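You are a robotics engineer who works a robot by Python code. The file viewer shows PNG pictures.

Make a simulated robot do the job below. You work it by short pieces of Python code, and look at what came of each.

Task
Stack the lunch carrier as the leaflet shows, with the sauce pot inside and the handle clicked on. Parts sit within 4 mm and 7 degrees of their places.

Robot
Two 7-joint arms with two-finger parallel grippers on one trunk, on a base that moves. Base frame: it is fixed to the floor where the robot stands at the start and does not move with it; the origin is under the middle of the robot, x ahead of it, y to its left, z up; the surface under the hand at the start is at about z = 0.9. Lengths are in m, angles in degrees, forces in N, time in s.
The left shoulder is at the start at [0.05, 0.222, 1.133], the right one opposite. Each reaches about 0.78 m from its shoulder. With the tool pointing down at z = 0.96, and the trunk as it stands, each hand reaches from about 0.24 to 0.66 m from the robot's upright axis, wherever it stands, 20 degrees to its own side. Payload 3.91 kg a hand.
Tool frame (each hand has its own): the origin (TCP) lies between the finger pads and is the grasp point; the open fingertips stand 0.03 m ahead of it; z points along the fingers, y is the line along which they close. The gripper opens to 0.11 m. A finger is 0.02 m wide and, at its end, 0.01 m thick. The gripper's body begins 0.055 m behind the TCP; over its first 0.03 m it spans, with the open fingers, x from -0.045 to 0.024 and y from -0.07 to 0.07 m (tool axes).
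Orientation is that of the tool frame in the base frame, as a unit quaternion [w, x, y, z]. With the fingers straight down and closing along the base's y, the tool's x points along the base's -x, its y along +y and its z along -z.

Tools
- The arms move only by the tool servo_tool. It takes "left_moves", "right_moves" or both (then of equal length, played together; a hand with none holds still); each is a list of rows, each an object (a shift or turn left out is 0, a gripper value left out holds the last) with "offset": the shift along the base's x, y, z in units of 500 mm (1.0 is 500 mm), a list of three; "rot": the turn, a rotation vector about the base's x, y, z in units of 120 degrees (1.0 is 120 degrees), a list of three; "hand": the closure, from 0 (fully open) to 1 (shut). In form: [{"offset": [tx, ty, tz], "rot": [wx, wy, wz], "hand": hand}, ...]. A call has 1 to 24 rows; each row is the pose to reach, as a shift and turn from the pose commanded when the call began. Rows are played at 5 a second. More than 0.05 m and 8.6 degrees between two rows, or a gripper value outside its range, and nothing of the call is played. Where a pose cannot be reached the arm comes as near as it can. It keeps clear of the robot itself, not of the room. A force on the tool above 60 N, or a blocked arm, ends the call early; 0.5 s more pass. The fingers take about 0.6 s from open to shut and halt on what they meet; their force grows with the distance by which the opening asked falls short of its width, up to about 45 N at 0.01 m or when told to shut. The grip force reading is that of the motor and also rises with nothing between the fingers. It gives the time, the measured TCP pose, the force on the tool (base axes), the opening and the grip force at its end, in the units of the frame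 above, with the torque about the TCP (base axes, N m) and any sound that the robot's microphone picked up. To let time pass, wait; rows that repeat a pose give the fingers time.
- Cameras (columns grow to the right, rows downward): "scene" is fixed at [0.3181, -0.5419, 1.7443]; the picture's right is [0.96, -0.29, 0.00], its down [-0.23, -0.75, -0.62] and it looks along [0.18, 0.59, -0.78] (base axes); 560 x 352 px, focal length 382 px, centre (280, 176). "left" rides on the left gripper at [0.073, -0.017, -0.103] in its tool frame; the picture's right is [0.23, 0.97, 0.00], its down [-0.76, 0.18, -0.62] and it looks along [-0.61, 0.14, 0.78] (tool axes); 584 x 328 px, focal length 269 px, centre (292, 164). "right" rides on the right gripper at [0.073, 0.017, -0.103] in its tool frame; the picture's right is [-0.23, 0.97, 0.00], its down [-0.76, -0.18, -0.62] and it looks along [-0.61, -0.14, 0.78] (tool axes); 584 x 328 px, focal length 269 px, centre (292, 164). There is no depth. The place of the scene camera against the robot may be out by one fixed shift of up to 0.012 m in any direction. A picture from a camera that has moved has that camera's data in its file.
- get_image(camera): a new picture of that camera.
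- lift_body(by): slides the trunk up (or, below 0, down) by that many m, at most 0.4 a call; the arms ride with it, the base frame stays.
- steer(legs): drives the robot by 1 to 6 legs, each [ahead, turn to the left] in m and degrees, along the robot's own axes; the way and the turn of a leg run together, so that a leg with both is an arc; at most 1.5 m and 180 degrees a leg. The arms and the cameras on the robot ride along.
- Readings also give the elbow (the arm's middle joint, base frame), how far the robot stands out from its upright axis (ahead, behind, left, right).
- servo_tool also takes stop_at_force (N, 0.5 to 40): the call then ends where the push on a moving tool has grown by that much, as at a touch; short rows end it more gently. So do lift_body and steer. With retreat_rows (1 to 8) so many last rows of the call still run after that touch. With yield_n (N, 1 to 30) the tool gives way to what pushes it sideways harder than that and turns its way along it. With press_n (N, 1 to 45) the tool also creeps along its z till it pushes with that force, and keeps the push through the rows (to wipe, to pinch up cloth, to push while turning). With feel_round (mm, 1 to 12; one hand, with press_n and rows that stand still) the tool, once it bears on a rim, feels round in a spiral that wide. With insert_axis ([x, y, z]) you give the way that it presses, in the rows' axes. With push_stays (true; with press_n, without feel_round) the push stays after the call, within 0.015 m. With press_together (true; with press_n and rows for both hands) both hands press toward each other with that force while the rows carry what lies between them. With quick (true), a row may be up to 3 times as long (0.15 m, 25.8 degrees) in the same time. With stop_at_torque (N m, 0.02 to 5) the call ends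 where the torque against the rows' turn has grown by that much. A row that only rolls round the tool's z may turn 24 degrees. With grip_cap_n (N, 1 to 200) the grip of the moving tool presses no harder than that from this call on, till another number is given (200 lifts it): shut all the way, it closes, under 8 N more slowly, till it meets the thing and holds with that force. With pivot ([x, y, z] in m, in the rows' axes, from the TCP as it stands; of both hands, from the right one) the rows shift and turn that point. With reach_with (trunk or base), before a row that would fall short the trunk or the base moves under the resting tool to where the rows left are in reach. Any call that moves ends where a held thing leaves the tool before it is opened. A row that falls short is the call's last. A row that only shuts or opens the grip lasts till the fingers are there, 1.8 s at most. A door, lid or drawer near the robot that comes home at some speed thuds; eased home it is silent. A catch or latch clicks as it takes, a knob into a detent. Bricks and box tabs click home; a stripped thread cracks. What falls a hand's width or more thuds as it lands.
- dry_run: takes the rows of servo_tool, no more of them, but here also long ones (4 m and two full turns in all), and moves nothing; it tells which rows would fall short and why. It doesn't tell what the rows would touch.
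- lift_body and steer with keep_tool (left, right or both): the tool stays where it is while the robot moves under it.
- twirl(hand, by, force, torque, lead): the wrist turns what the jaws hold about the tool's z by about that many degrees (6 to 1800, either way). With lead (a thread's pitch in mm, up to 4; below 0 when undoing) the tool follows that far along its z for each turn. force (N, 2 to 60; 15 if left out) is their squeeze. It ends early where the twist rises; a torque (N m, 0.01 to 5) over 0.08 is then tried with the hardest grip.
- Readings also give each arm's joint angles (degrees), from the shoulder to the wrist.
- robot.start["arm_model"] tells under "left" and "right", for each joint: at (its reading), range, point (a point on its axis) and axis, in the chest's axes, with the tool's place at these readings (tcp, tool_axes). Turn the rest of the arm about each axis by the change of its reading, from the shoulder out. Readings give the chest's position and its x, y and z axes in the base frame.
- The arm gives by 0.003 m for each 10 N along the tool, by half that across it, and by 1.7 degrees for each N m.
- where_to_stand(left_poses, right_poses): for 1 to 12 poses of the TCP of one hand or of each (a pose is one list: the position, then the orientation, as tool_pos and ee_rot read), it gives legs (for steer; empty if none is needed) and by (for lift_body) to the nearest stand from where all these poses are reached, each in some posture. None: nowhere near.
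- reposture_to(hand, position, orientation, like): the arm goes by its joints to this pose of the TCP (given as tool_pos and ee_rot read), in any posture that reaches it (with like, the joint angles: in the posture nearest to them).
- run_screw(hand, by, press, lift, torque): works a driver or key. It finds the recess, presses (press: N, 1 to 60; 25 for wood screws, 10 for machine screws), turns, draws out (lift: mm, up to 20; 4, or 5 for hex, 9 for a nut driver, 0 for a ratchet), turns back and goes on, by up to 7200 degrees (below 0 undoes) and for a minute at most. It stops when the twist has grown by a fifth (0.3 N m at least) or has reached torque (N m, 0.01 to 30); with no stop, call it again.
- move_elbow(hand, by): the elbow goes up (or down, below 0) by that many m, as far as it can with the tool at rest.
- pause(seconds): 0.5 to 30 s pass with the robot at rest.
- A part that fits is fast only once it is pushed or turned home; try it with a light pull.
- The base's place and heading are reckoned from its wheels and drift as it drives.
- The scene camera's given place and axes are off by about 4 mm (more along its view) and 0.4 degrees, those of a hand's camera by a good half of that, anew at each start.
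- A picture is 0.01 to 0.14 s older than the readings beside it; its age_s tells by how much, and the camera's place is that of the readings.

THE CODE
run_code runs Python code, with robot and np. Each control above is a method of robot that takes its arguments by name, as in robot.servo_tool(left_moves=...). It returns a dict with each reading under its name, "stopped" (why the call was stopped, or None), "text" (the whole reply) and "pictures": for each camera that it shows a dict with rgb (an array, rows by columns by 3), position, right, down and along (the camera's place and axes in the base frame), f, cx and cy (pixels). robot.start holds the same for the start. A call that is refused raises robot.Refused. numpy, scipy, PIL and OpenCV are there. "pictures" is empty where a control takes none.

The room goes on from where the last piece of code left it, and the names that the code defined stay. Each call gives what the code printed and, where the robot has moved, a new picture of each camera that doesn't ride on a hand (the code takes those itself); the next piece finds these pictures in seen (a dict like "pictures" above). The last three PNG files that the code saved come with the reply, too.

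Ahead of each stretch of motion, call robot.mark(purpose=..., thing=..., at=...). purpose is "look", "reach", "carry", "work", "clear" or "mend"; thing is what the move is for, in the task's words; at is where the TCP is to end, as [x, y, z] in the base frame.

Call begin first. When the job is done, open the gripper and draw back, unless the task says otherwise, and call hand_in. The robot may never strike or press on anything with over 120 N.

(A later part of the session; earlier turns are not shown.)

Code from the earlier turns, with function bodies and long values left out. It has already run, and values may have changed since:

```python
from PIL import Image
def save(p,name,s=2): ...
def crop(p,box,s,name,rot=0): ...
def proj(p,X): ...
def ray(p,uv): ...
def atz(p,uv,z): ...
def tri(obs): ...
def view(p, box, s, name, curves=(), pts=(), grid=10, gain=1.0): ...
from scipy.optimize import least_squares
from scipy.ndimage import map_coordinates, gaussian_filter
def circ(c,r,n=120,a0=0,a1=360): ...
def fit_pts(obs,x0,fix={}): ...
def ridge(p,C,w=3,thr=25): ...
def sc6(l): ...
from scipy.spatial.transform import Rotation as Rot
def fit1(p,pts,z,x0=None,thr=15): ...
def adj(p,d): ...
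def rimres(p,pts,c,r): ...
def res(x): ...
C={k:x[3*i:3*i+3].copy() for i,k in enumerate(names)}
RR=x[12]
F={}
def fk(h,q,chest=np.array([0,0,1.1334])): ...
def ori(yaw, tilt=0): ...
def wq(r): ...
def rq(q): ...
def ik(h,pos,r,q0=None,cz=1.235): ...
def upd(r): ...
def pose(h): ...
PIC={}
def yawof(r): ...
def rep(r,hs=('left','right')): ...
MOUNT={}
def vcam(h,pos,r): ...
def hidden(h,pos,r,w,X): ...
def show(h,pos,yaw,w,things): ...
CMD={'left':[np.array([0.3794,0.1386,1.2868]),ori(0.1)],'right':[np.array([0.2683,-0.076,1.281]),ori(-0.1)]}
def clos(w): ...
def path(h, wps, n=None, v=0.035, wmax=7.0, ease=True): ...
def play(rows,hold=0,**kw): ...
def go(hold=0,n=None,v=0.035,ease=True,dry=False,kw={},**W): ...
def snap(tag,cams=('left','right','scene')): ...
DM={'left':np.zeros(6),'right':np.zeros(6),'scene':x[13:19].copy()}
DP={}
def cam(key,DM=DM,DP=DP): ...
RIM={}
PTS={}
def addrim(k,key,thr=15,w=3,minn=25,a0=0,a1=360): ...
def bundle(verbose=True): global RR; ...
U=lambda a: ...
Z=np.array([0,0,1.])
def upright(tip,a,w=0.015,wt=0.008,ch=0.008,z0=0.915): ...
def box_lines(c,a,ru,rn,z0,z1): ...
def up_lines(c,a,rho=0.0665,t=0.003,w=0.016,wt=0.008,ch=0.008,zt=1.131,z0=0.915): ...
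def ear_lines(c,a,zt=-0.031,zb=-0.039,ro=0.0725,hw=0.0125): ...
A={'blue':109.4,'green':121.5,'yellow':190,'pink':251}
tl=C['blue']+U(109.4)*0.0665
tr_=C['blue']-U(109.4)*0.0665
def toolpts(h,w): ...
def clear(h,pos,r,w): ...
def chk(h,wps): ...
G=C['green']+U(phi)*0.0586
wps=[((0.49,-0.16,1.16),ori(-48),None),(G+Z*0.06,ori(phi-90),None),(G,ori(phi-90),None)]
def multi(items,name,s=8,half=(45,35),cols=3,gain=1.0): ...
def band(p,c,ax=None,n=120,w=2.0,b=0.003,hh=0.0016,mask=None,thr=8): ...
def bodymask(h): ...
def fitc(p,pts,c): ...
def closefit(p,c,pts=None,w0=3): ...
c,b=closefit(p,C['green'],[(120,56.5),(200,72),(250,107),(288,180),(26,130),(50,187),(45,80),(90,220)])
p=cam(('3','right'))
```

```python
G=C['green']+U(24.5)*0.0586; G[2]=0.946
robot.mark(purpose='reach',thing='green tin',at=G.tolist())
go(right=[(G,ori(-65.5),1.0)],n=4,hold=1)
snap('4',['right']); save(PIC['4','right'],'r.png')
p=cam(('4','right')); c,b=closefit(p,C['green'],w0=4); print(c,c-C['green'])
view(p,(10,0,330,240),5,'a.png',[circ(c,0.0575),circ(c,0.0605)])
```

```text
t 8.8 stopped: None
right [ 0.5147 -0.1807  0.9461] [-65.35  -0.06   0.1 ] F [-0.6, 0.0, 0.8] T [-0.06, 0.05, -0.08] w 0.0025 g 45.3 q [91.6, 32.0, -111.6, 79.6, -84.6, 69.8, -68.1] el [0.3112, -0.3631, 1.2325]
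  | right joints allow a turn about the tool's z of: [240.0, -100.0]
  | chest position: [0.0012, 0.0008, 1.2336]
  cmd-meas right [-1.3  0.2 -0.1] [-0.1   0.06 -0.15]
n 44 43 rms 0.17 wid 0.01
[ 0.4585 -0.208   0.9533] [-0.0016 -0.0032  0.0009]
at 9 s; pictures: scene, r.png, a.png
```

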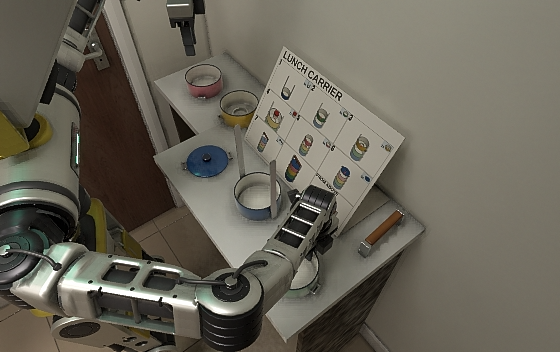

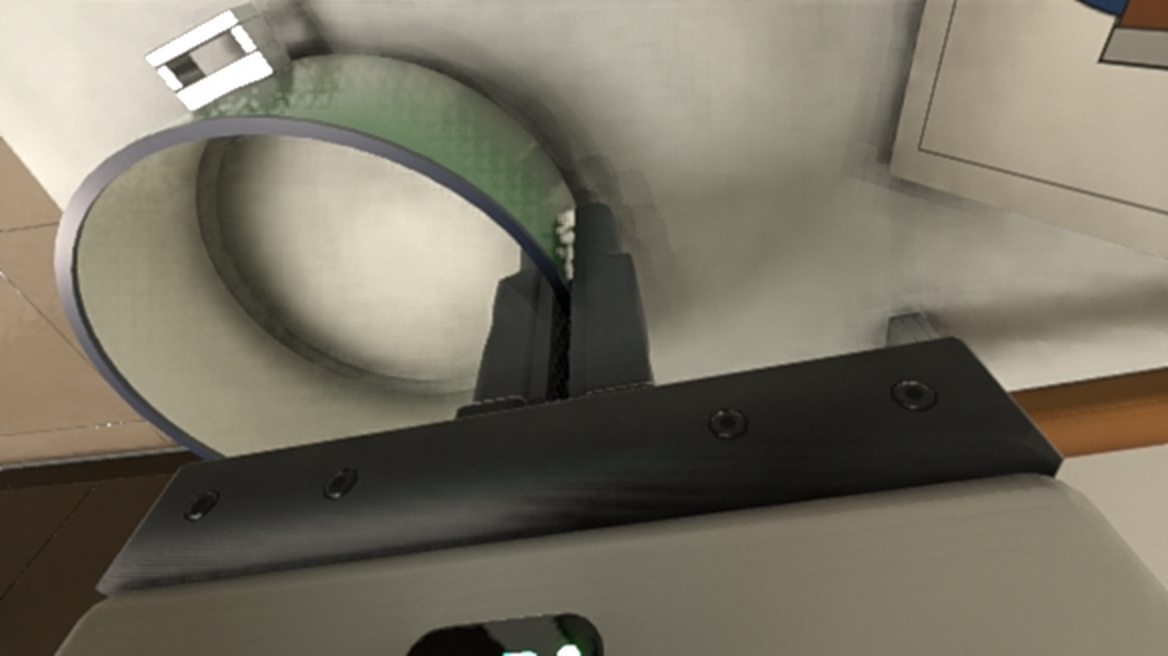

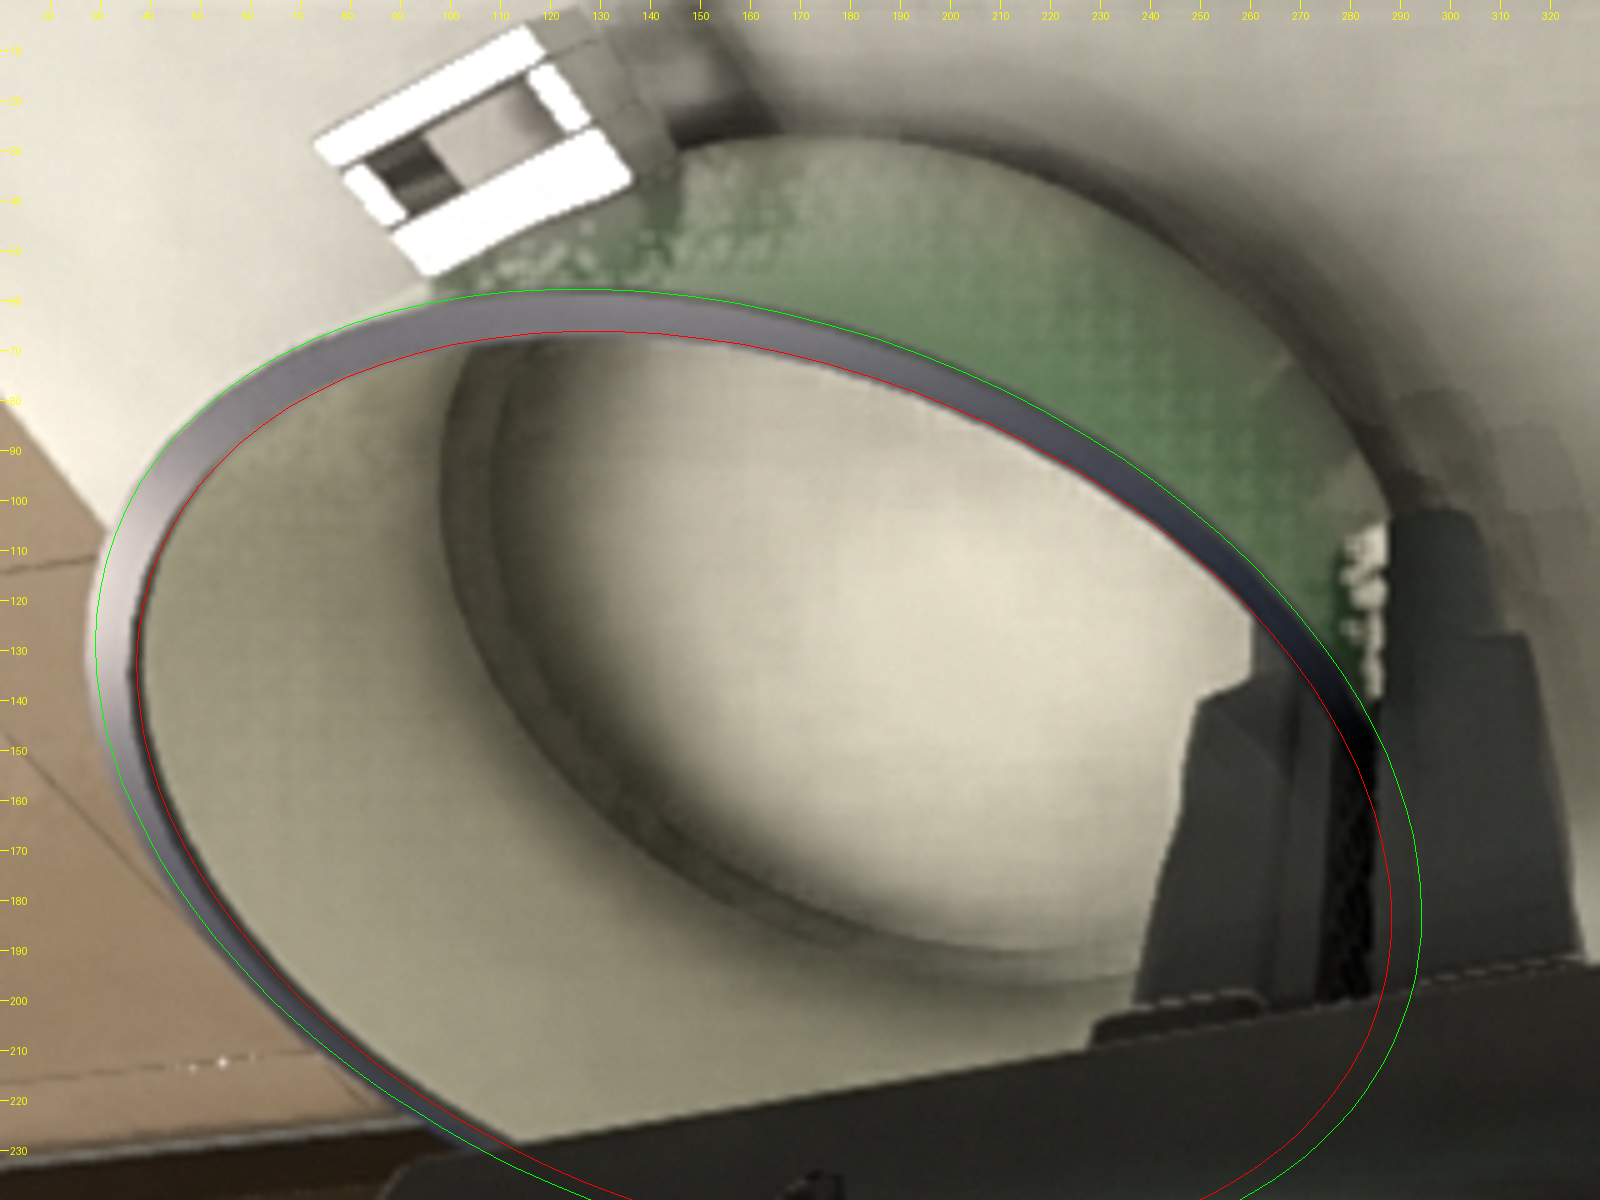

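```python
def tcam(key):
    p=PIC[key]; h=p['cam']; m=MOUNT[h]
    q=adj({**m,'f':p['f'],'cx':p['cx'],'cy':p['cy']},DM[h]); q['rgb']=p['rgb']; q['cam']=h; return q
# nominal mount axes: average over the pictures
for h in('left','right'):
    ks=[k for k in PIC if k[1]==h]
    Ms=Rot.from_matrix([PIC[k]['tr'].inv().as_matrix()@np.array([PIC[k][a] for a in('right','down','along')]).T for k in ks]).mean().as_matrix()
    for i,a in enumerate(('right','down','along')): MOUNT[h][a]=Ms[:,i]
    print(h,MOUNT[h],np.mean([PIC[k]['tr'].inv().apply(PIC[k]['position']-PIC[k]['tp']) for k in ks],0))
def fing(w):
    return [np.array([[0.01,s*w/2,-0.05],[0.01,s*w/2,0.03],[-0.01,s*w/2,0.03],[-0.01,s*w/2,-0.05]]) for s in(1,-1)]+[np.array([[0.01,s*w/2,0.03],[0.01,s*(w/2+0.01),0.03],[0.01,s*(w/2+0.01),0.0]]) for s in(1,-1)]
view(tcam(('4','right')),(210,80,390,220),8,'a.png',fing(0.0025),gain=2.2)
view(tcam(('3','right')),(180,80,390,220),7,'b.png',fing(0.035),gain=2.2)
view(tcam(('1','right')),(100,60,500,230),4,'c.png',fing(0.11),gain=2.2)
```

```text
left {'position': array([ 0.073, -0.017, -0.103]), 'right': array([0.2268, 0.9739, 0.001 ]), 'down': array([-0.7616,  0.178 , -0.6231]), 'along': array([-0.607 ,  0.1406,  0.7821])} [ 0.073  -0.0174 -0.1025]
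right {'position': array([ 0.073,  0.017, -0.103]), 'right': array([-0.2272,  0.9738, -0.0005]), 'down': array([-0.7619, -0.1781, -0.6227]), 'along': array([-0.6065, -0.1411,  0.7825])} [ 0.073   0.0153 -0.1026]
at 9 s; pictures: a.png, b.png, c.png
```

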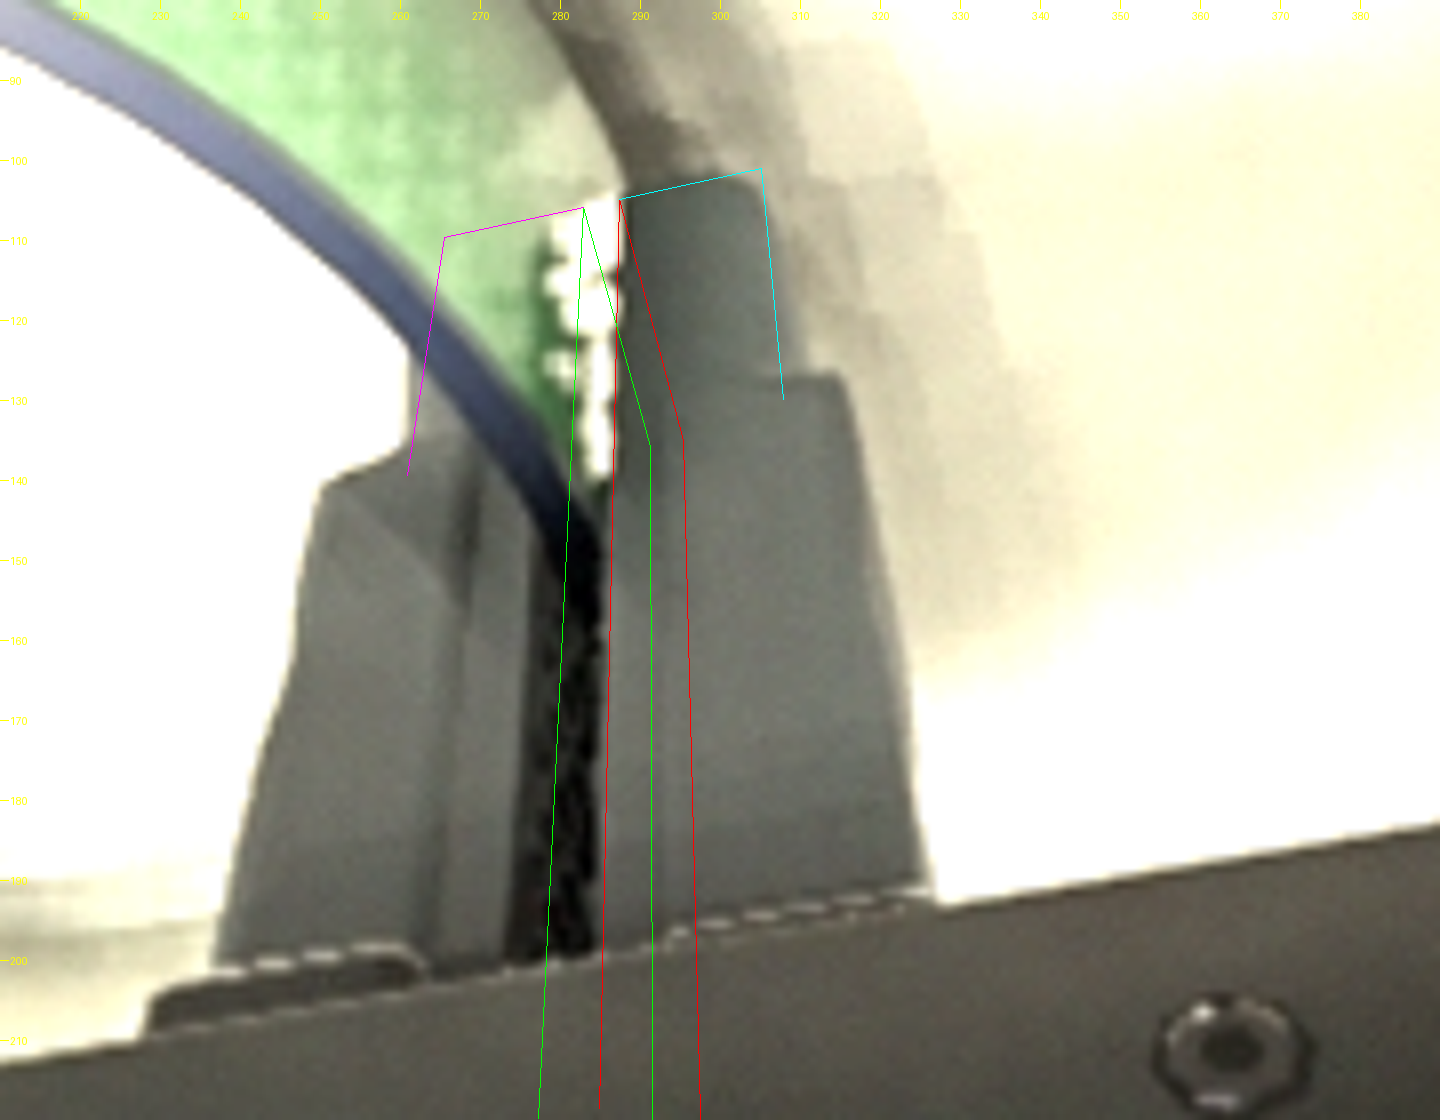

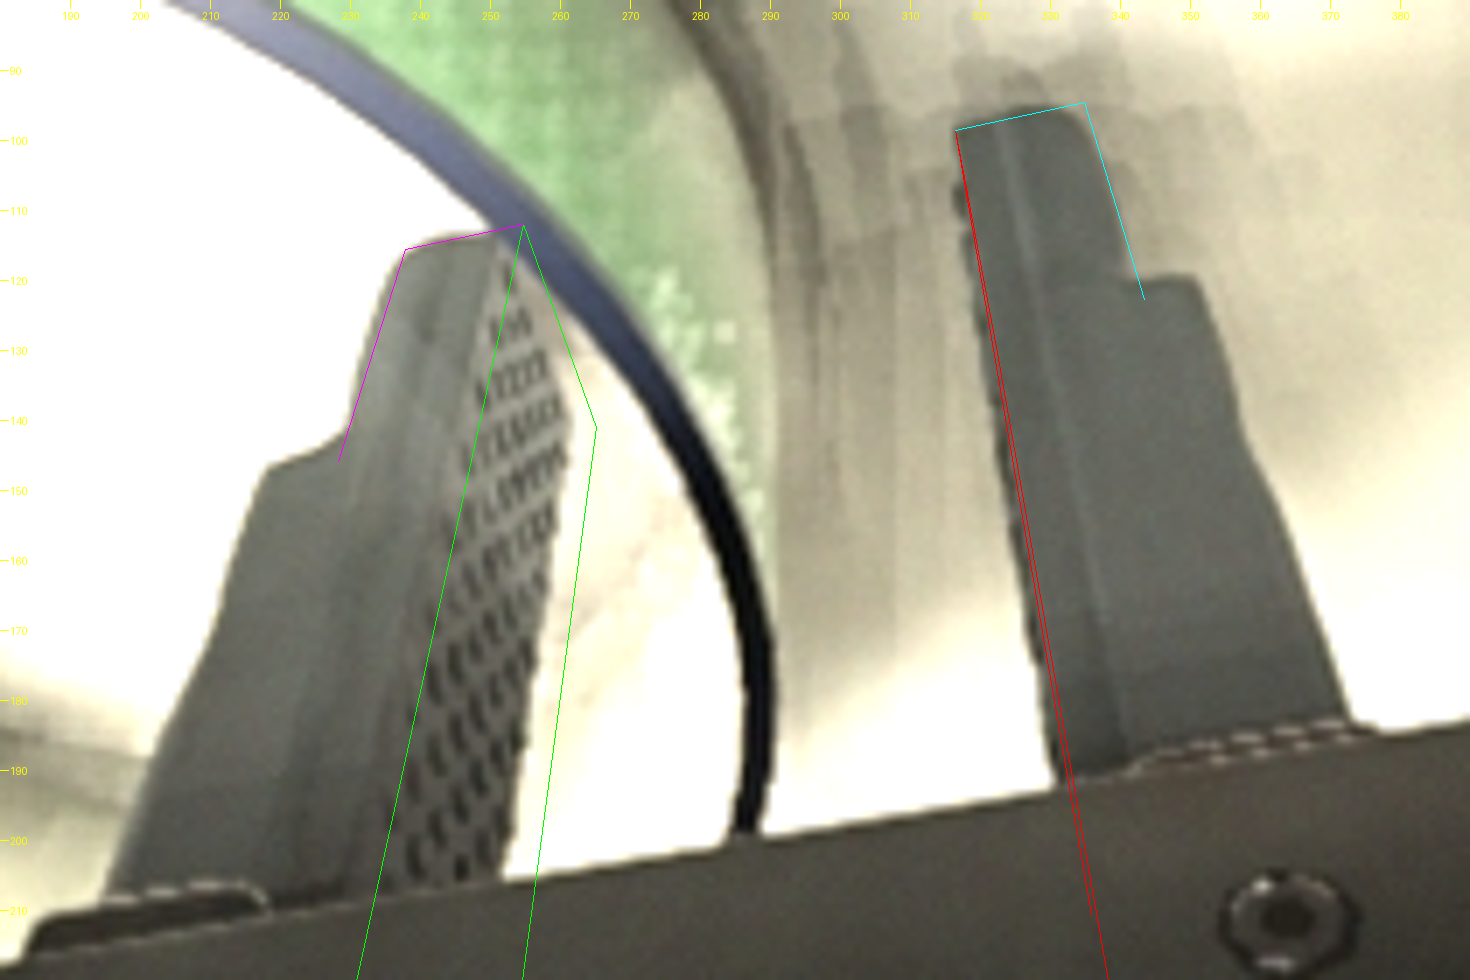

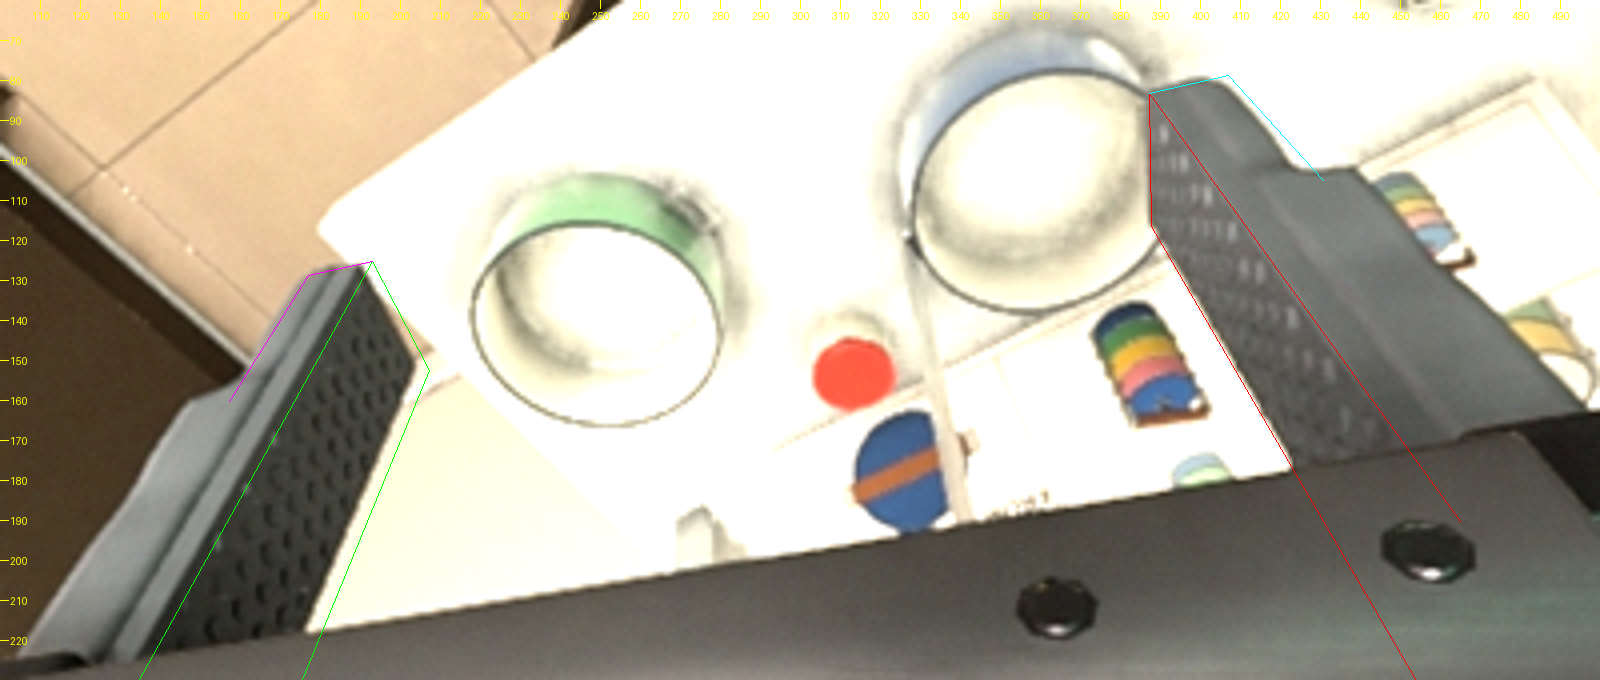

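```python
for k in PIC:
    if k[1]!='scene':
        p=PIC[k]; print(k,p['tr'].inv().apply(p['position']-p['tp'])*1000, None if 'cmd' not in p else p['cmd'][1].inv().apply(p['position']-p['cmd'][0])*1000)
multi([(tcam(k),np.array([0,s*w/2,0.03]),[]) for k,w in[(('1','right'),0.11),(('1','left'),0.11),(('2','left'),0.035)] for s in(1,-1)],'a.png',s=10,half=(25,28),gain=1.5)
```

```text
('0', 'left') [  73.9347  -17.2522 -102.3   ] None
('0', 'right') [  74.4307   15.2512 -103.3   ] None
('1', 'left') [  71.9365  -18.1562 -103.4   ] None
('1', 'right') [  73.2311   15.4536 -102.1   ] None
('2', 'left') [  73.0631  -17.1399 -102.1845] [  72.7936  -18.7442 -101.9   ]
('2', 'right') [  74.5318   15.6619 -102.8482] [  72.315    14.8918 -101.6   ]
('3', 'left') [  73.0425  -17.2377 -102.1843] [  72.9122  -18.6672 -101.9   ]
('3', 'right') [  70.9083   15.6438 -102.0951] [  71.1502   15.6328 -102.6   ]
('4', 'right') [  71.821    14.3802 -102.5985] [  71.0355   15.1446 -102.8   ]
at 9 s; pictures: a.png
```

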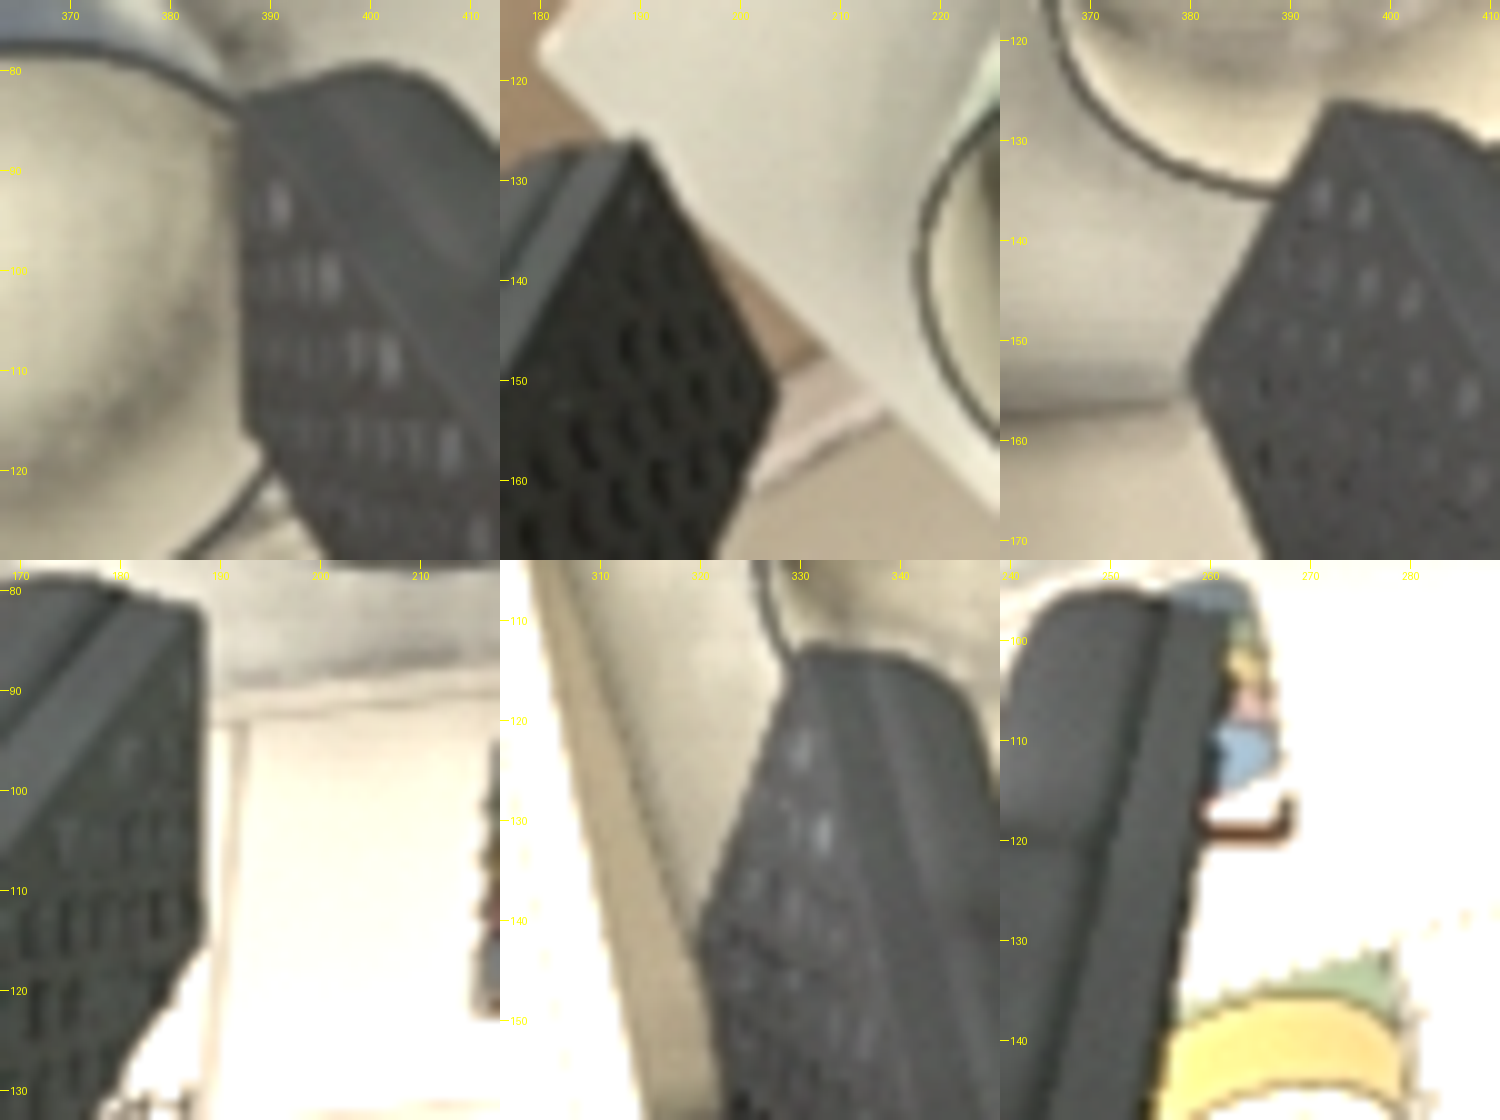

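```python
OFF={}
def prep():
    for h in('left','right'):
        ks=[k for k in PIC if k[1]==h]
        OFF[h]=np.mean([PIC[k]['position']-PIC[k]['tp']-PIC[k]['tr'].apply(MOUNT[h]['position']) for k in ks],0)
        Mm=np.array([MOUNT[h][a] for a in('right','down','along')]).T
        for k in ks:
            p=PIC[k]
            if 'TP' in p: continue
            r2=Rot.from_matrix(np.array([p[a] for a in('right','down','along')]).T@Mm.T)
            p['TR']=Rot.concatenate([p['tr'],r2]).mean()
            p['TP']=(p['tp']+p['position']-OFF[h]-p['TR'].apply(MOUNT[h]['position']))/2
prep(); print(OFF)
DM['armL']=np.zeros(6)
def cam(key,DM=DM,DP=DP):
    p=PIC[key]; c=p['cam']
    if c=='scene': return adj(p,DM[c])
    if 'TP' not in p: prep()
    m=adj(MOUNT[c],DM[c]); d=DP.get(key,np.zeros(6)); r=Rot.from_rotvec(d[3:])*p['TR']; t=p['TP']+d[:3]+(DM['armL'][:3] if c=='left' else 0)
    return {**p,'position':t+r.apply(m['position']),**{a:r.apply(m[a]) for a in('right','down','along')},'TPa':t,'TRa':r}
FING=[('right',0.11,1,1,(386.8,82.4)),('right',0.11,1,-1,(387.2,115.3)),('right',0.11,-1,1,(189.8,125.6)),('right',0.11,-1,-1,(204,151.5)),
('right',0.035,1,1,(316,97.8)),('right',0.035,-1,-1,(261.8,140.5)),
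('left',0.1097,1,1,(393.8,125.8)),('left',0.1097,1,-1,(379.8,153)),('left',0.1097,-1,1,(188.4,81.8)),('left',0.1097,-1,-1,(188.6,114.8)),
('left',0.035,1,1,(329.7,112.3)),('left',0.035,1,-1,(319.8,141.5)),('left',0.035,-1,1,(262.2,97))]
FP=np.array([0.01,0.0,0.03])
CN=('left','right','scene','armL')
def bundle(verbose=True):
    global RR,FP
    cn=sorted({k for k,_ in RIM}); pn=sorted({k for k,_ in PTS}); keys=sorted({key for _,key in list(RIM)+list(PTS) if key[1]!='scene'})
    x0=np.r_[RR,np.concatenate([DM[c] for c in CN]),FP,np.concatenate([C[k] for k in cn]),np.concatenate([F[k] for k in pn]) if pn else [],np.concatenate([DP.get(k,np.zeros(6)) for k in keys])]
    def un(x):
        dm=dict(zip(CN,x[1:25].reshape(4,6))); i=28
        cc=dict(zip(cn,x[i:i+3*len(cn)].reshape(-1,3))); i+=3*len(cn)
        ff=dict(zip(pn,x[i:i+3*len(pn)].reshape(-1,3))); i+=3*len(pn)
        return x[0],dm,x[25:28],cc,ff,dict(zip(keys,x[i:].reshape(-1,6)))
    allk={key for _,key in list(RIM)+list(PTS)}
    def res(x):
        rr,dm,fp,cc,ff,dp=un(x); cs={k:cam(k,dm,dp) for k in allk}; o=[]
        for (k,key),b in RIM.items(): o.append(rimres(cs[key],b,cc[k],rr)/0.5*(0.6 if key[1]=='scene' else 1))
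        for (k,key),uv in PTS.items(): o.append((proj(cs[key],ff[k])-uv)/0.35)
        tc={h:{**adj(MOUNT[h],dm[h]),'f':269.1,'cx':292,'cy':164} for h in('left','right')}
        for h,w,sy,sx,uv in FING: o.append((proj(tc[h],[sx*fp[0],sy*(w/2+fp[1]),fp[2]])-uv)/0.5)
        o.append((fp-[0.01,0,0.03])/0.0007)
        for c in('left','right'): o+=[dm[c][:3]/0.0018,dm[c][3:]/0.003]
        o+=[dm['scene'][:3]/0.008,dm['scene'][3:]/0.005,dm['armL']/0.001]
        for k in keys: o+=[dp[k][:3]/0.0005,dp[k][3:]/0.0013]
        return np.concatenate(o)
    s=least_squares(res,x0,x_scale=0.01); sd=np.sqrt(np.diag(np.linalg.inv(s.jac.T@s.jac)))
    RR,dm,FP,cc,ff,dp=un(s.x); _,sdm,_,scc,sff,_=un(sd)
    DM.update(dm);C.update(cc);F.update(ff);DP.update(dp)
    if verbose:
        print('R',round(RR,5),'rms',s.fun.std().round(2),FP)
        for c in dm: print(c,(dm[c]*1000).round(1),(sdm[c]*1000).round(1))
        for c in cc: print(c,cc[c],(scc[c]*1000).round(1))
        for c in ff: print(c,ff[c],(sff[c]*1000).round(1),[(proj(cam(key),ff[c])-uv).round(1).tolist() for (k,key),uv in PTS.items() if k==c])
        for c in dp: print('  ',c,(dp[c]*1000).round(1))
bundle()
# in-hand fit with tilt, by both edges of the rim
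def edges(p,c,Rr,n=160,w=2.0,b=0.003,hh=0.0016,thr=7):
    mk=lambda r,dz:c+Rr.apply(circ(np.array([0,0,dz]),r,n,0,360-360/n))
    uv=proj(p,mk(RR,0)); t=np.roll(uv,-1,0)-np.roll(uv,1,0); t/=np.linalg.norm(t,axis=1)[:,None]; nn=np.stack([-t[:,1],t[:,0]],-1)
    cs=[(i,j) for i in(1,-1) for j in(1,-1)]
    offs=np.array([((proj(p,mk(RR+i*b/2,j*hh/2))-uv)*nn).sum(1) for i,j in cs])
    g=gaussian_filter(p['rgb'].astype(float),(0.6,0.6,0)); out=[]; mask=bodymask(p['cam'])
    for a,(q,m,tt) in enumerate(zip(uv,nn,t)):
        if not(8<q[0]<576 and 8<q[1]<320) or mask(q) or (abs(q[0]-292)<42 and q[1]>112): continue
        for ci in(offs[:,a].argmin(),offs[:,a].argmax()):
            s=offs[ci,a]+np.arange(-w,w+.01,0.1)
            f=lambda ss:np.mean([[map_coordinates(g[...,k],[q[1]+m[1]*ss+tt[1]*o-.5,q[0]+m[0]*ss+tt[0]*o-.5],order=1) for k in range(3)] for o in(-1,0,1)],0)
            d=np.linalg.norm(f(s+.5)-f(s-.5),axis=0)/1.7; i=d.argmax()
            if d[i]>thr and 2<i<len(s)-3:
                k=slice(max(i-8,0),i+9); ww=np.clip(d[k]-d[i]*0.6,0,None); out.append([*(q+m*(ww*s[k]).sum()/ww.sum()),*cs[ci]])
    return np.array(out)
def edgeres(p,E,c,Rr,b=0.003,hh=0.0016,rr=None):
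    d=p['along']+np.outer((E[:,0]-p['cx'])/p['f'],p['right'])+np.outer((E[:,1]-p['cy'])/p['f'],p['down'])
    d=Rr.inv().apply(d); o=Rr.inv().apply(p['position']-c)
    t=(E[:,3]*hh/2-o[2])/d[:,2]; X=o+d*t[:,None]
    return (np.hypot(X[:,0],X[:,1])-(rr or RR)-E[:,2]*b/2)*p['f']/t
def tiltfit(p,c,rv=np.zeros(2),ws=(3,2,1.5),free=True):
    x=np.r_[c,rv,0.003,0.0016]; mkr=lambda x:Rot.from_rotvec([x[3],x[4],0])
    for w in ws:
        E=edges(p,x[:3],mkr(x),w=w,b=x[5],hh=x[6])
        f=lambda x:np.r_[edgeres(p,E,x[:3],mkr(x),x[5],x[6]),x[3:5]/(0.1 if free else 1e-5),(x[5:]-[0.003,0.0016])/0.001]
        s=least_squares(f,x,loss='soft_l1',f_scale=0.3,x_scale=0.01); x=s.x
    print('n',len(E),'mad',np.median(abs(s.fun)).round(2),'c',x[:3],'tilt',np.degrees(x[3:5]).round(2),'b,h',x[5:])
    return x[:3],mkr(x)
for k in '34':
    p=cam((k,'right')); c,Rr=tiltfit(p,C['green'] if k=='3' else C['green']+[-0.0005,-0.002,0.001],ws=(4,3,2,1.5)); print(p['TRa'].inv().apply(c-p['TPa']))
view(p,(10,0,330,240),5,'a.png',[c+Rr.apply(circ([0,0,0.0008],r)) for r in(RR-0.0015,RR+0.0015)])
```

```text
{'left': array([-0.    , -0.0004, -0.0005]), 'right': array([-0.0011, -0.0018, -0.0004])}
R 0.05894 rms 0.37 [0.0097 0.0009 0.0301]
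left [-1.  -0.3  2.7 -2.5 -3.3  0. ] [0.3 0.2 0.7 1.  1.2 1.3]
right [ 1.   2.5 -3.2 -3.  -1.2  0.5] [0.3 0.2 0.7 1.  1.1 1.3]
scene [  3.  -11.1  -1.3  -2.2  -0.8  -6. ] [2.1 1.  2.2 1.6 2.6 1.3]
armL [-1.1 -0.2 -0.3 -0.   0.   0. ] [0.6 0.5 0.6 1.  1.  1. ]
blue [0.4411 0.014  0.9532] [0.4 0.4 0.9]
green [ 0.4618 -0.2025  0.9532] [0.4 0.4 0.9]
pink [0.3946 0.5258 0.9536] [0.9 0.9 1.1]
yellow [0.4765 0.3561 0.9533] [0.7 0.7 1. ]
   ('0', 'left') [-0.3  0.4 -0.1 -0.  -1.1 -0.1]
   ('0', 'right') [ 0.7  0.1  0.4 -1.4  0.1  0. ]
   ('1', 'left') [ 0.1 -0.5 -0.3  0.5  0.1 -0.1]
   ('1', 'right') [ 0.1 -0.3  0.3  0.7  0.4  0.2]
   ('2', 'left') [-0.1  0.1  0.3  0.5  0.3 -0.2]
   ('2', 'right') [-0.4 -0.3 -0.1  0.7 -0.6 -0.1]
   ('3', 'right') [-0.2  0.6 -0.5  0.  -0.2 -0.3]
n 134 mad 0.23 c [ 0.4638 -0.2012  0.9561] tilt [ 1.11 -0.88] b,h [0.0023 0.0021]
[ 0.002  -0.0572 -0.0108]
n 131 mad 0.11 c [ 0.4611 -0.2062  0.9531] tilt [0.11 0.43] b,h [0.0029 0.0018]
[-0.0008 -0.0589 -0.007 ]
at 9 s; pictures: a.png
```

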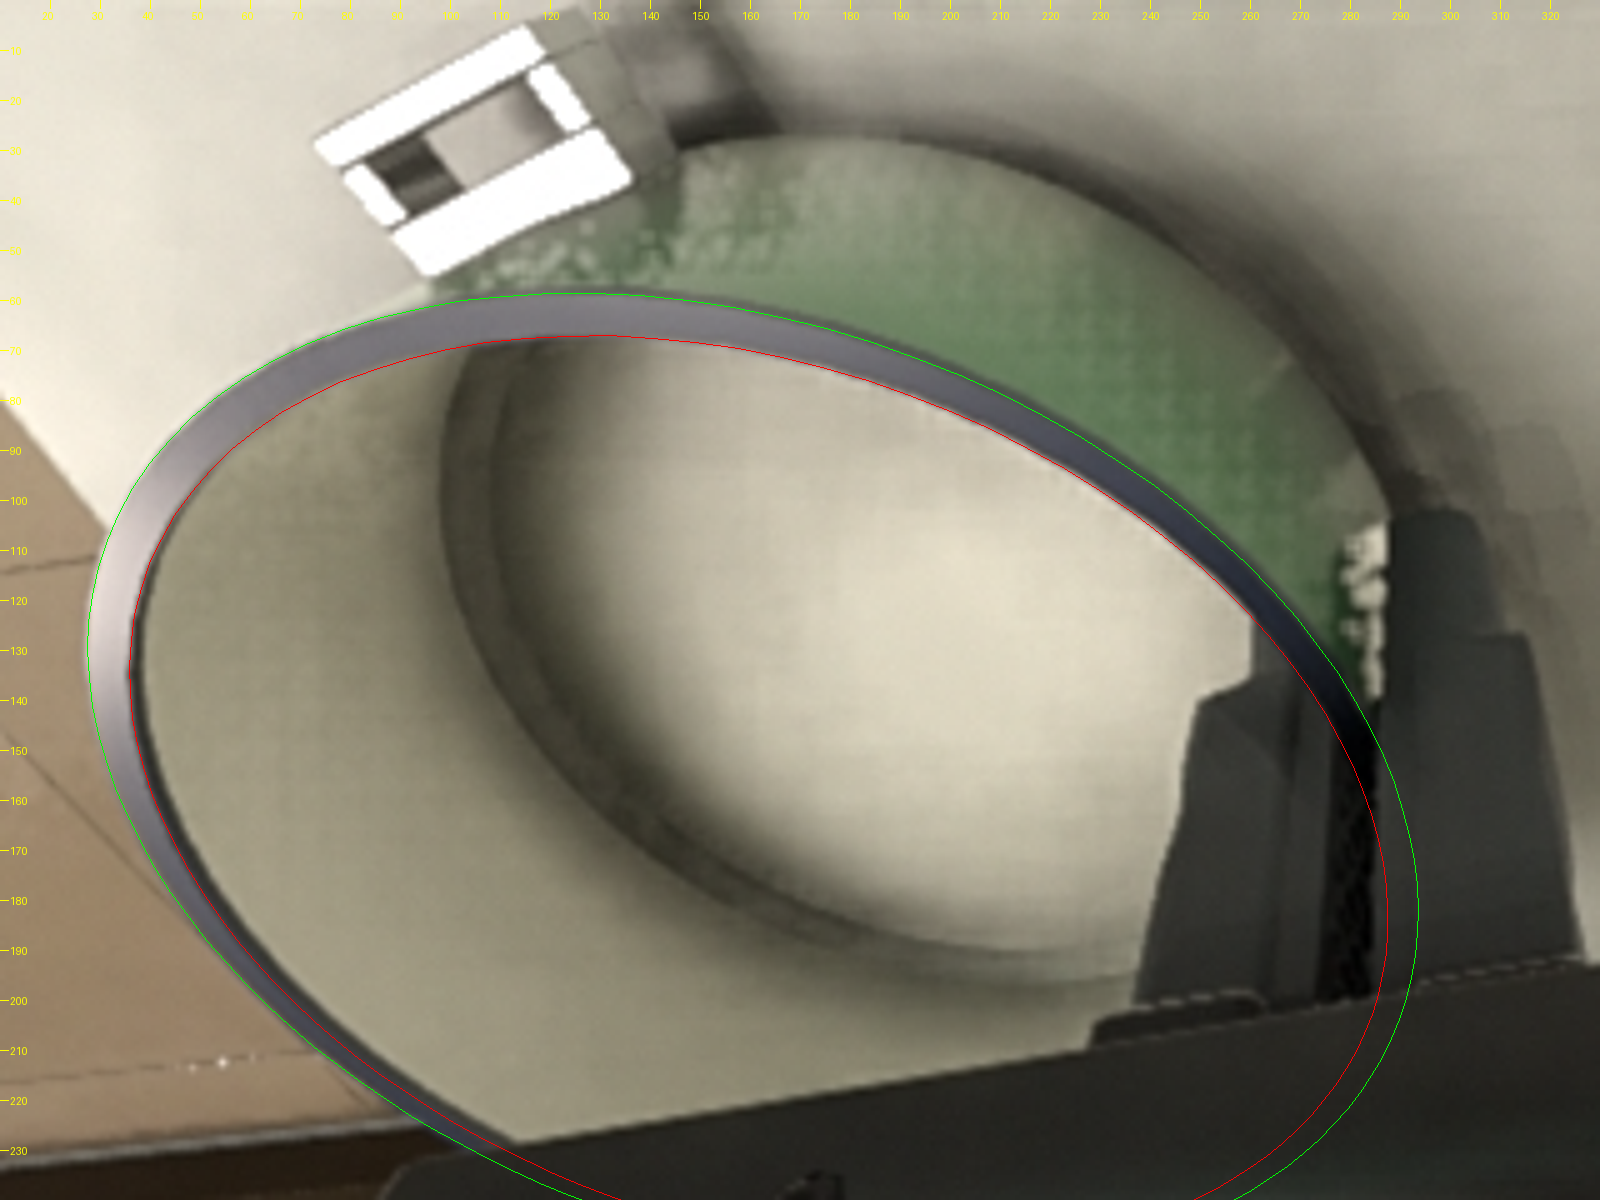

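```python
SL=dict(ri=0.0647,ro=0.0700,hw=0.00925)
def slotfit(p,c,Rr,a0,corners,dz0=-0.034):
    # corners: list of (radial 'i'/'o', uv); tangential sign by nearest
    def mod(x):
        return {(k,s):c+Rr.apply(U(x[0])*(SL['r'+k]+x[2])+U(x[0]-90)*s*SL['hw']+Z*x[1]) for k in 'io' for s in(1,-1)}
    m=mod([a0,dz0,0]); cen=np.mean([uv for uv in corners],0); mc=np.mean([proj(p,X) for X in m.values()],0)
    ids=[min(m,key=lambda k:np.linalg.norm(proj(p,m[k])-mc+cen-uv)) for uv in corners]
    s=least_squares(lambda x:np.r_[np.concatenate([proj(p,mod(x)[i])-uv for i,uv in zip(ids,corners)]),(x[1]-dz0)/0.002,x[2]/0.001],[a0,dz0,0],x_scale=[1,.001,.001])
    print('slot',s.x,s.fun.round(1)); return s.x
p=cam(('4','right'))
sx=slotfit(p,c,Rr,120,[(82.8,32),(115.8,15.3),(123.7,27.5),(92,43.5)])
slotfit(cam(('3','right')),C['green'],Rot.identity(),121,[(80,25),(113.3,8.7),(122,21.7),(89,37)])
HOLD={'c':p['TRa'].inv().apply(c-p['TPa']),'R':p['TRa'].inv()*Rr*Rot.from_euler('z',sx[0],degrees=True)}
# upright silhouette fit
from scipy.spatial import ConvexHull
def upverts(c,a,s,q):
    rho,t,w,wt,ch,zt=q; o=[]
    for dr in(-t/2,t/2):
        tip=c+s*U(a)*(rho+dr); tip[2]=zt; o.append(upright(tip,a,w,wt,ch,0.96))
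    return np.vstack(o)
def hull(p,V):
    uv=proj(p,V); hh=ConvexHull(uv).vertices; return uv[hh],hh
def upedges(p,V,w=2.0,thr=7,ok=lambda q:True):
    uv,hh=hull(p,V); g=gaussian_filter(p['rgb'].astype(float),(0.6,0.6,0)); out=[]
    for i in range(len(hh)):
        a,b=uv[i],uv[(i+1)%len(hh)]; ia,ib=hh[i],hh[(i+1)%len(hh)]
        if V[ia,2]<1 and V[ib,2]<1: continue
        Ln=np.linalg.norm(b-a)
        if Ln<3: continue
        tt=(b-a)/Ln; m=np.array([tt[1],-tt[0]])
        for l in np.arange(1.5,Ln-1.4,1.5 if Ln<25 else 4):
            q=a+tt*l
            if not(4<q[0]<g.shape[1]-4 and 4<q[1]<g.shape[0]-4) or not ok(q): continue
            s=np.arange(-w,w+.01,0.1); f=lambda ss:np.array([map_coordinates(g[...,k],[q[1]+m[1]*ss-.5,q[0]+m[0]*ss-.5],order=1) for k in range(3)])
            d=np.linalg.norm(f(s+.5)-f(s-.5),axis=0)/1.7; j=d.argmax()
            if d[j]>thr and 2<j<len(s)-3:
                k=slice(max(j-8,0),j+9); ww=np.clip(d[k]-d[j]*0.6,0,None); out.append([*(q+m*(ww*s[k]).sum()/ww.sum()),ia,ib])
    return np.array(out).reshape(-1,4)
def upres(p,V,E):
    uv=proj(p,V); a=uv[E[:,2].astype(int)]; b=uv[E[:,3].astype(int)]; t=(b-a)/np.linalg.norm(b-a,axis=1)[:,None]; d=E[:,:2]-a
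    return d[:,0]*t[:,1]-d[:,1]*t[:,0]
UQ=np.array([0.0673,0.003,0.016,0.008,0.008,1.1325])
keys=[(('0','left'),1),(('0','left'),-1),(('1','left'),1),(('1','left'),-1),(('2','left'),1),(('2','left'),-1),(('2','right'),1),(('2','right'),-1),(('3','scene'),1),(('3','scene'),-1)]
cs={k:cam(k) for k,_ in keys}
y=np.r_[C['blue'][:2],110.3,UQ]
for w in(2.5,2,1.5):
    mkV=lambda y,s:upverts(np.r_[y[:2],0],y[2],s,y[3:])
    EE=[upedges(cs[k],mkV(y,s),w=w) for k,s in keys]
    s_=least_squares(lambda y:np.r_[np.concatenate([upres(cs[k],mkV(y,s),E) for (k,s),E in zip(keys,EE)]),(y[3:]-UQ)/0.002],y,loss='soft_l1',f_scale=0.3,x_scale=[.001,.001,1]+[.001]*6); y=s_.x
    print(y,np.median(abs(s_.fun)).round(2),[len(E) for E in EE])
print(C['blue'])
ul=[mkV(y,s)[i*6:i*6+6] for s in(1,-1) for i in(0,1)]
multi([(k,X,ul) for X in(tl,tr_) for k in[('0','left'),('1','left'),('2','left'),('2','right')]],'b.png',s=10,half=(20,20),cols=4)
```

```text
slot [122.8612  -0.0332  -0.0002] [ 0.1  0.  -0.6 -0.3  0.4 -0.   0.3  0.1  0.4 -0.2]
slot [121.7593  -0.0335  -0.    ] [-0.2  0.1 -0.1 -0.1  0.1 -0.2  0.3  0.2  0.3 -0. ]
[  0.4407   0.0136 110.8208   0.0673   0.0032   0.0158   0.009    0.0057   1.1314] 0.29 [50, 80, 26, 47, 42, 55, 15, 19, 22, 22]
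[  0.4407   0.0136 110.8666   0.0673   0.0031   0.0157   0.0089   0.0055   1.1314] 0.27 [43, 80, 23, 47, 43, 52, 12, 18, 21, 20]
[  0.4406   0.0136 110.861    0.0673   0.0031   0.0157   0.0094   0.0058   1.1314] 0.23 [43, 77, 15, 45, 41, 50, 12, 17, 21, 19]
[0.4411 0.014  0.9532]
at 9 s; pictures: b.png
```

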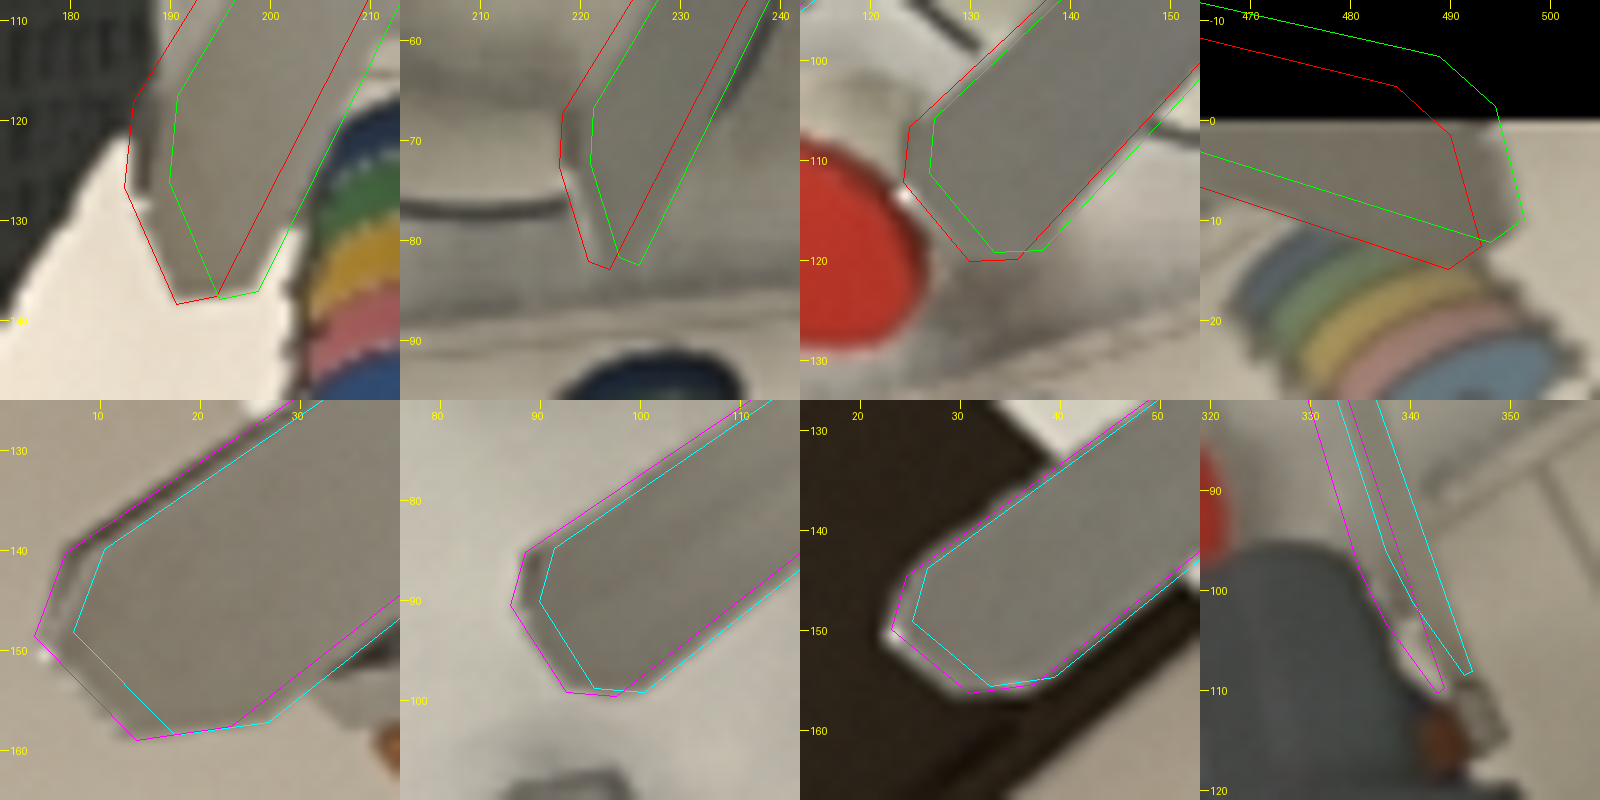

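```python
UQ=y[3:].copy(); BC=np.array([0.4408,0.0138,0]); A['blue']=110.85; ZT=1.1314
def tool_for(c,a,H=None):
    H=H or HOLD; r=Rot.from_euler('z',a,degrees=True)*H['R'].inv(); return np.array(c)-r.apply(H['c']),r
def tinpts():
    o=[circ([0,0,z],r,40) for z,r in[(0,0.0605),(-0.02,0.06),(-0.045,0.06),(-0.053,0.057),(-0.053,0.04),(-0.053,0.02)]]
    o+=[np.array([[s*0.073,t,z] for s in(1,-1) for t in(-0.0125,0,0.0125) for z in(-0.033,-0.043)])]
    return np.vstack(o)
_tp=toolpts
HELD={}
def toolpts(h,w):
    o=_tp(h,w)
    if h in HELD: o['held']=HELD[h]
    return o
def chk(h,wps,n=60,lim=0.05):
    rows=path(h,wps,n=n); p0,r0=CMD[h]; m={}; tr=[]
    for i,q in enumerate(rows):
        cl=clear(h,p0+np.array(q['offset'])*0.5,Rot.from_rotvec(np.radians(np.array(q['rot'])*120))*r0,0.11*(1-q['hand']))
        if 'held-up' in cl: tr.append(int(cl['held-up']*1000))
        for k,v in cl.items():
            if v<m.get(k,(9,))[0]: m[k]=(round(float(v),3),i)
    print({k:v for k,v in m.items() if v[0]<lim}); 
    if tr: print(tr)
HELD['right']=HOLD['c']+HOLD['R'].apply(tinpts())
Pt,Rt=tool_for(BC+Z*1.183,A['blue']); print(Pt,yawof(Rt))
p0,r0=CMD['right']
wps=[(p0+Z*0.09,r0,None),((0.511,-0.168,1.15),ori(-68),None),((0.508,-0.115,1.203),ori(-72),None),(Pt+[0.001,-0.02,0.026],Rt,None),(Pt+Z*0.012,Rt,None),(Pt,Rt,None)]
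chk('right',wps); t=go(right=wps,dry=True,v=0.03)
if 'every row' in t:
    robot.mark(purpose='carry',thing='green tin',at=Pt.tolist())
    go(right=wps,v=0.03,hold=1)
    snap('5'); save(PIC['5','right'],'r.png'); save(PIC['5','left'],'l.png')
```

```text
[0.4981 0.0275 1.1764] [-77.38  -0.42  -0.14]
{'fing-up': (0.045, 43), 'cam-up': (0.038, 0), 'held-up': (0.008, 59)}
[88, 88, 88, 88, 88, 88, 88, 88, 88, 88, 88, 88, 88, 88, 88, 88, 88, 88, 87, 86, 85, 84, 83, 81, 80, 78, 76, 74, 72, 68, 63, 58, 53, 49, 44, 39, 34, 30, 27, 25, 25, 25, 25, 25, 25, 25, 25, 25, 25, 25, 25, 25, 25, 23, 20, 16, 14, 11, 8, 7]
17 every row is in reach
t 12.9 stopped: None
right [0.496  0.0269 1.1765] [-77.25  -0.43  -0.2 ] F [-0.8, 0.3, -2.5] T [0.05, -0.12, -0.04] w 0.0025 g 45.2 q [112.3, 0.6, -100.5, 59.8, -66.1, 92.8, -45.0] el [0.3269, -0.2062, 1.3463]
  | right joints allow a turn about the tool's z of: [230.0, -130.0]
  | chest position: [0.0005, 0.0003, 1.2341]
  cmd-meas right [ 2.1  0.6 -0.1] [ 0.06  0.01 -0.13]
at 13 s; pictures: scene, r.png, l.png
```

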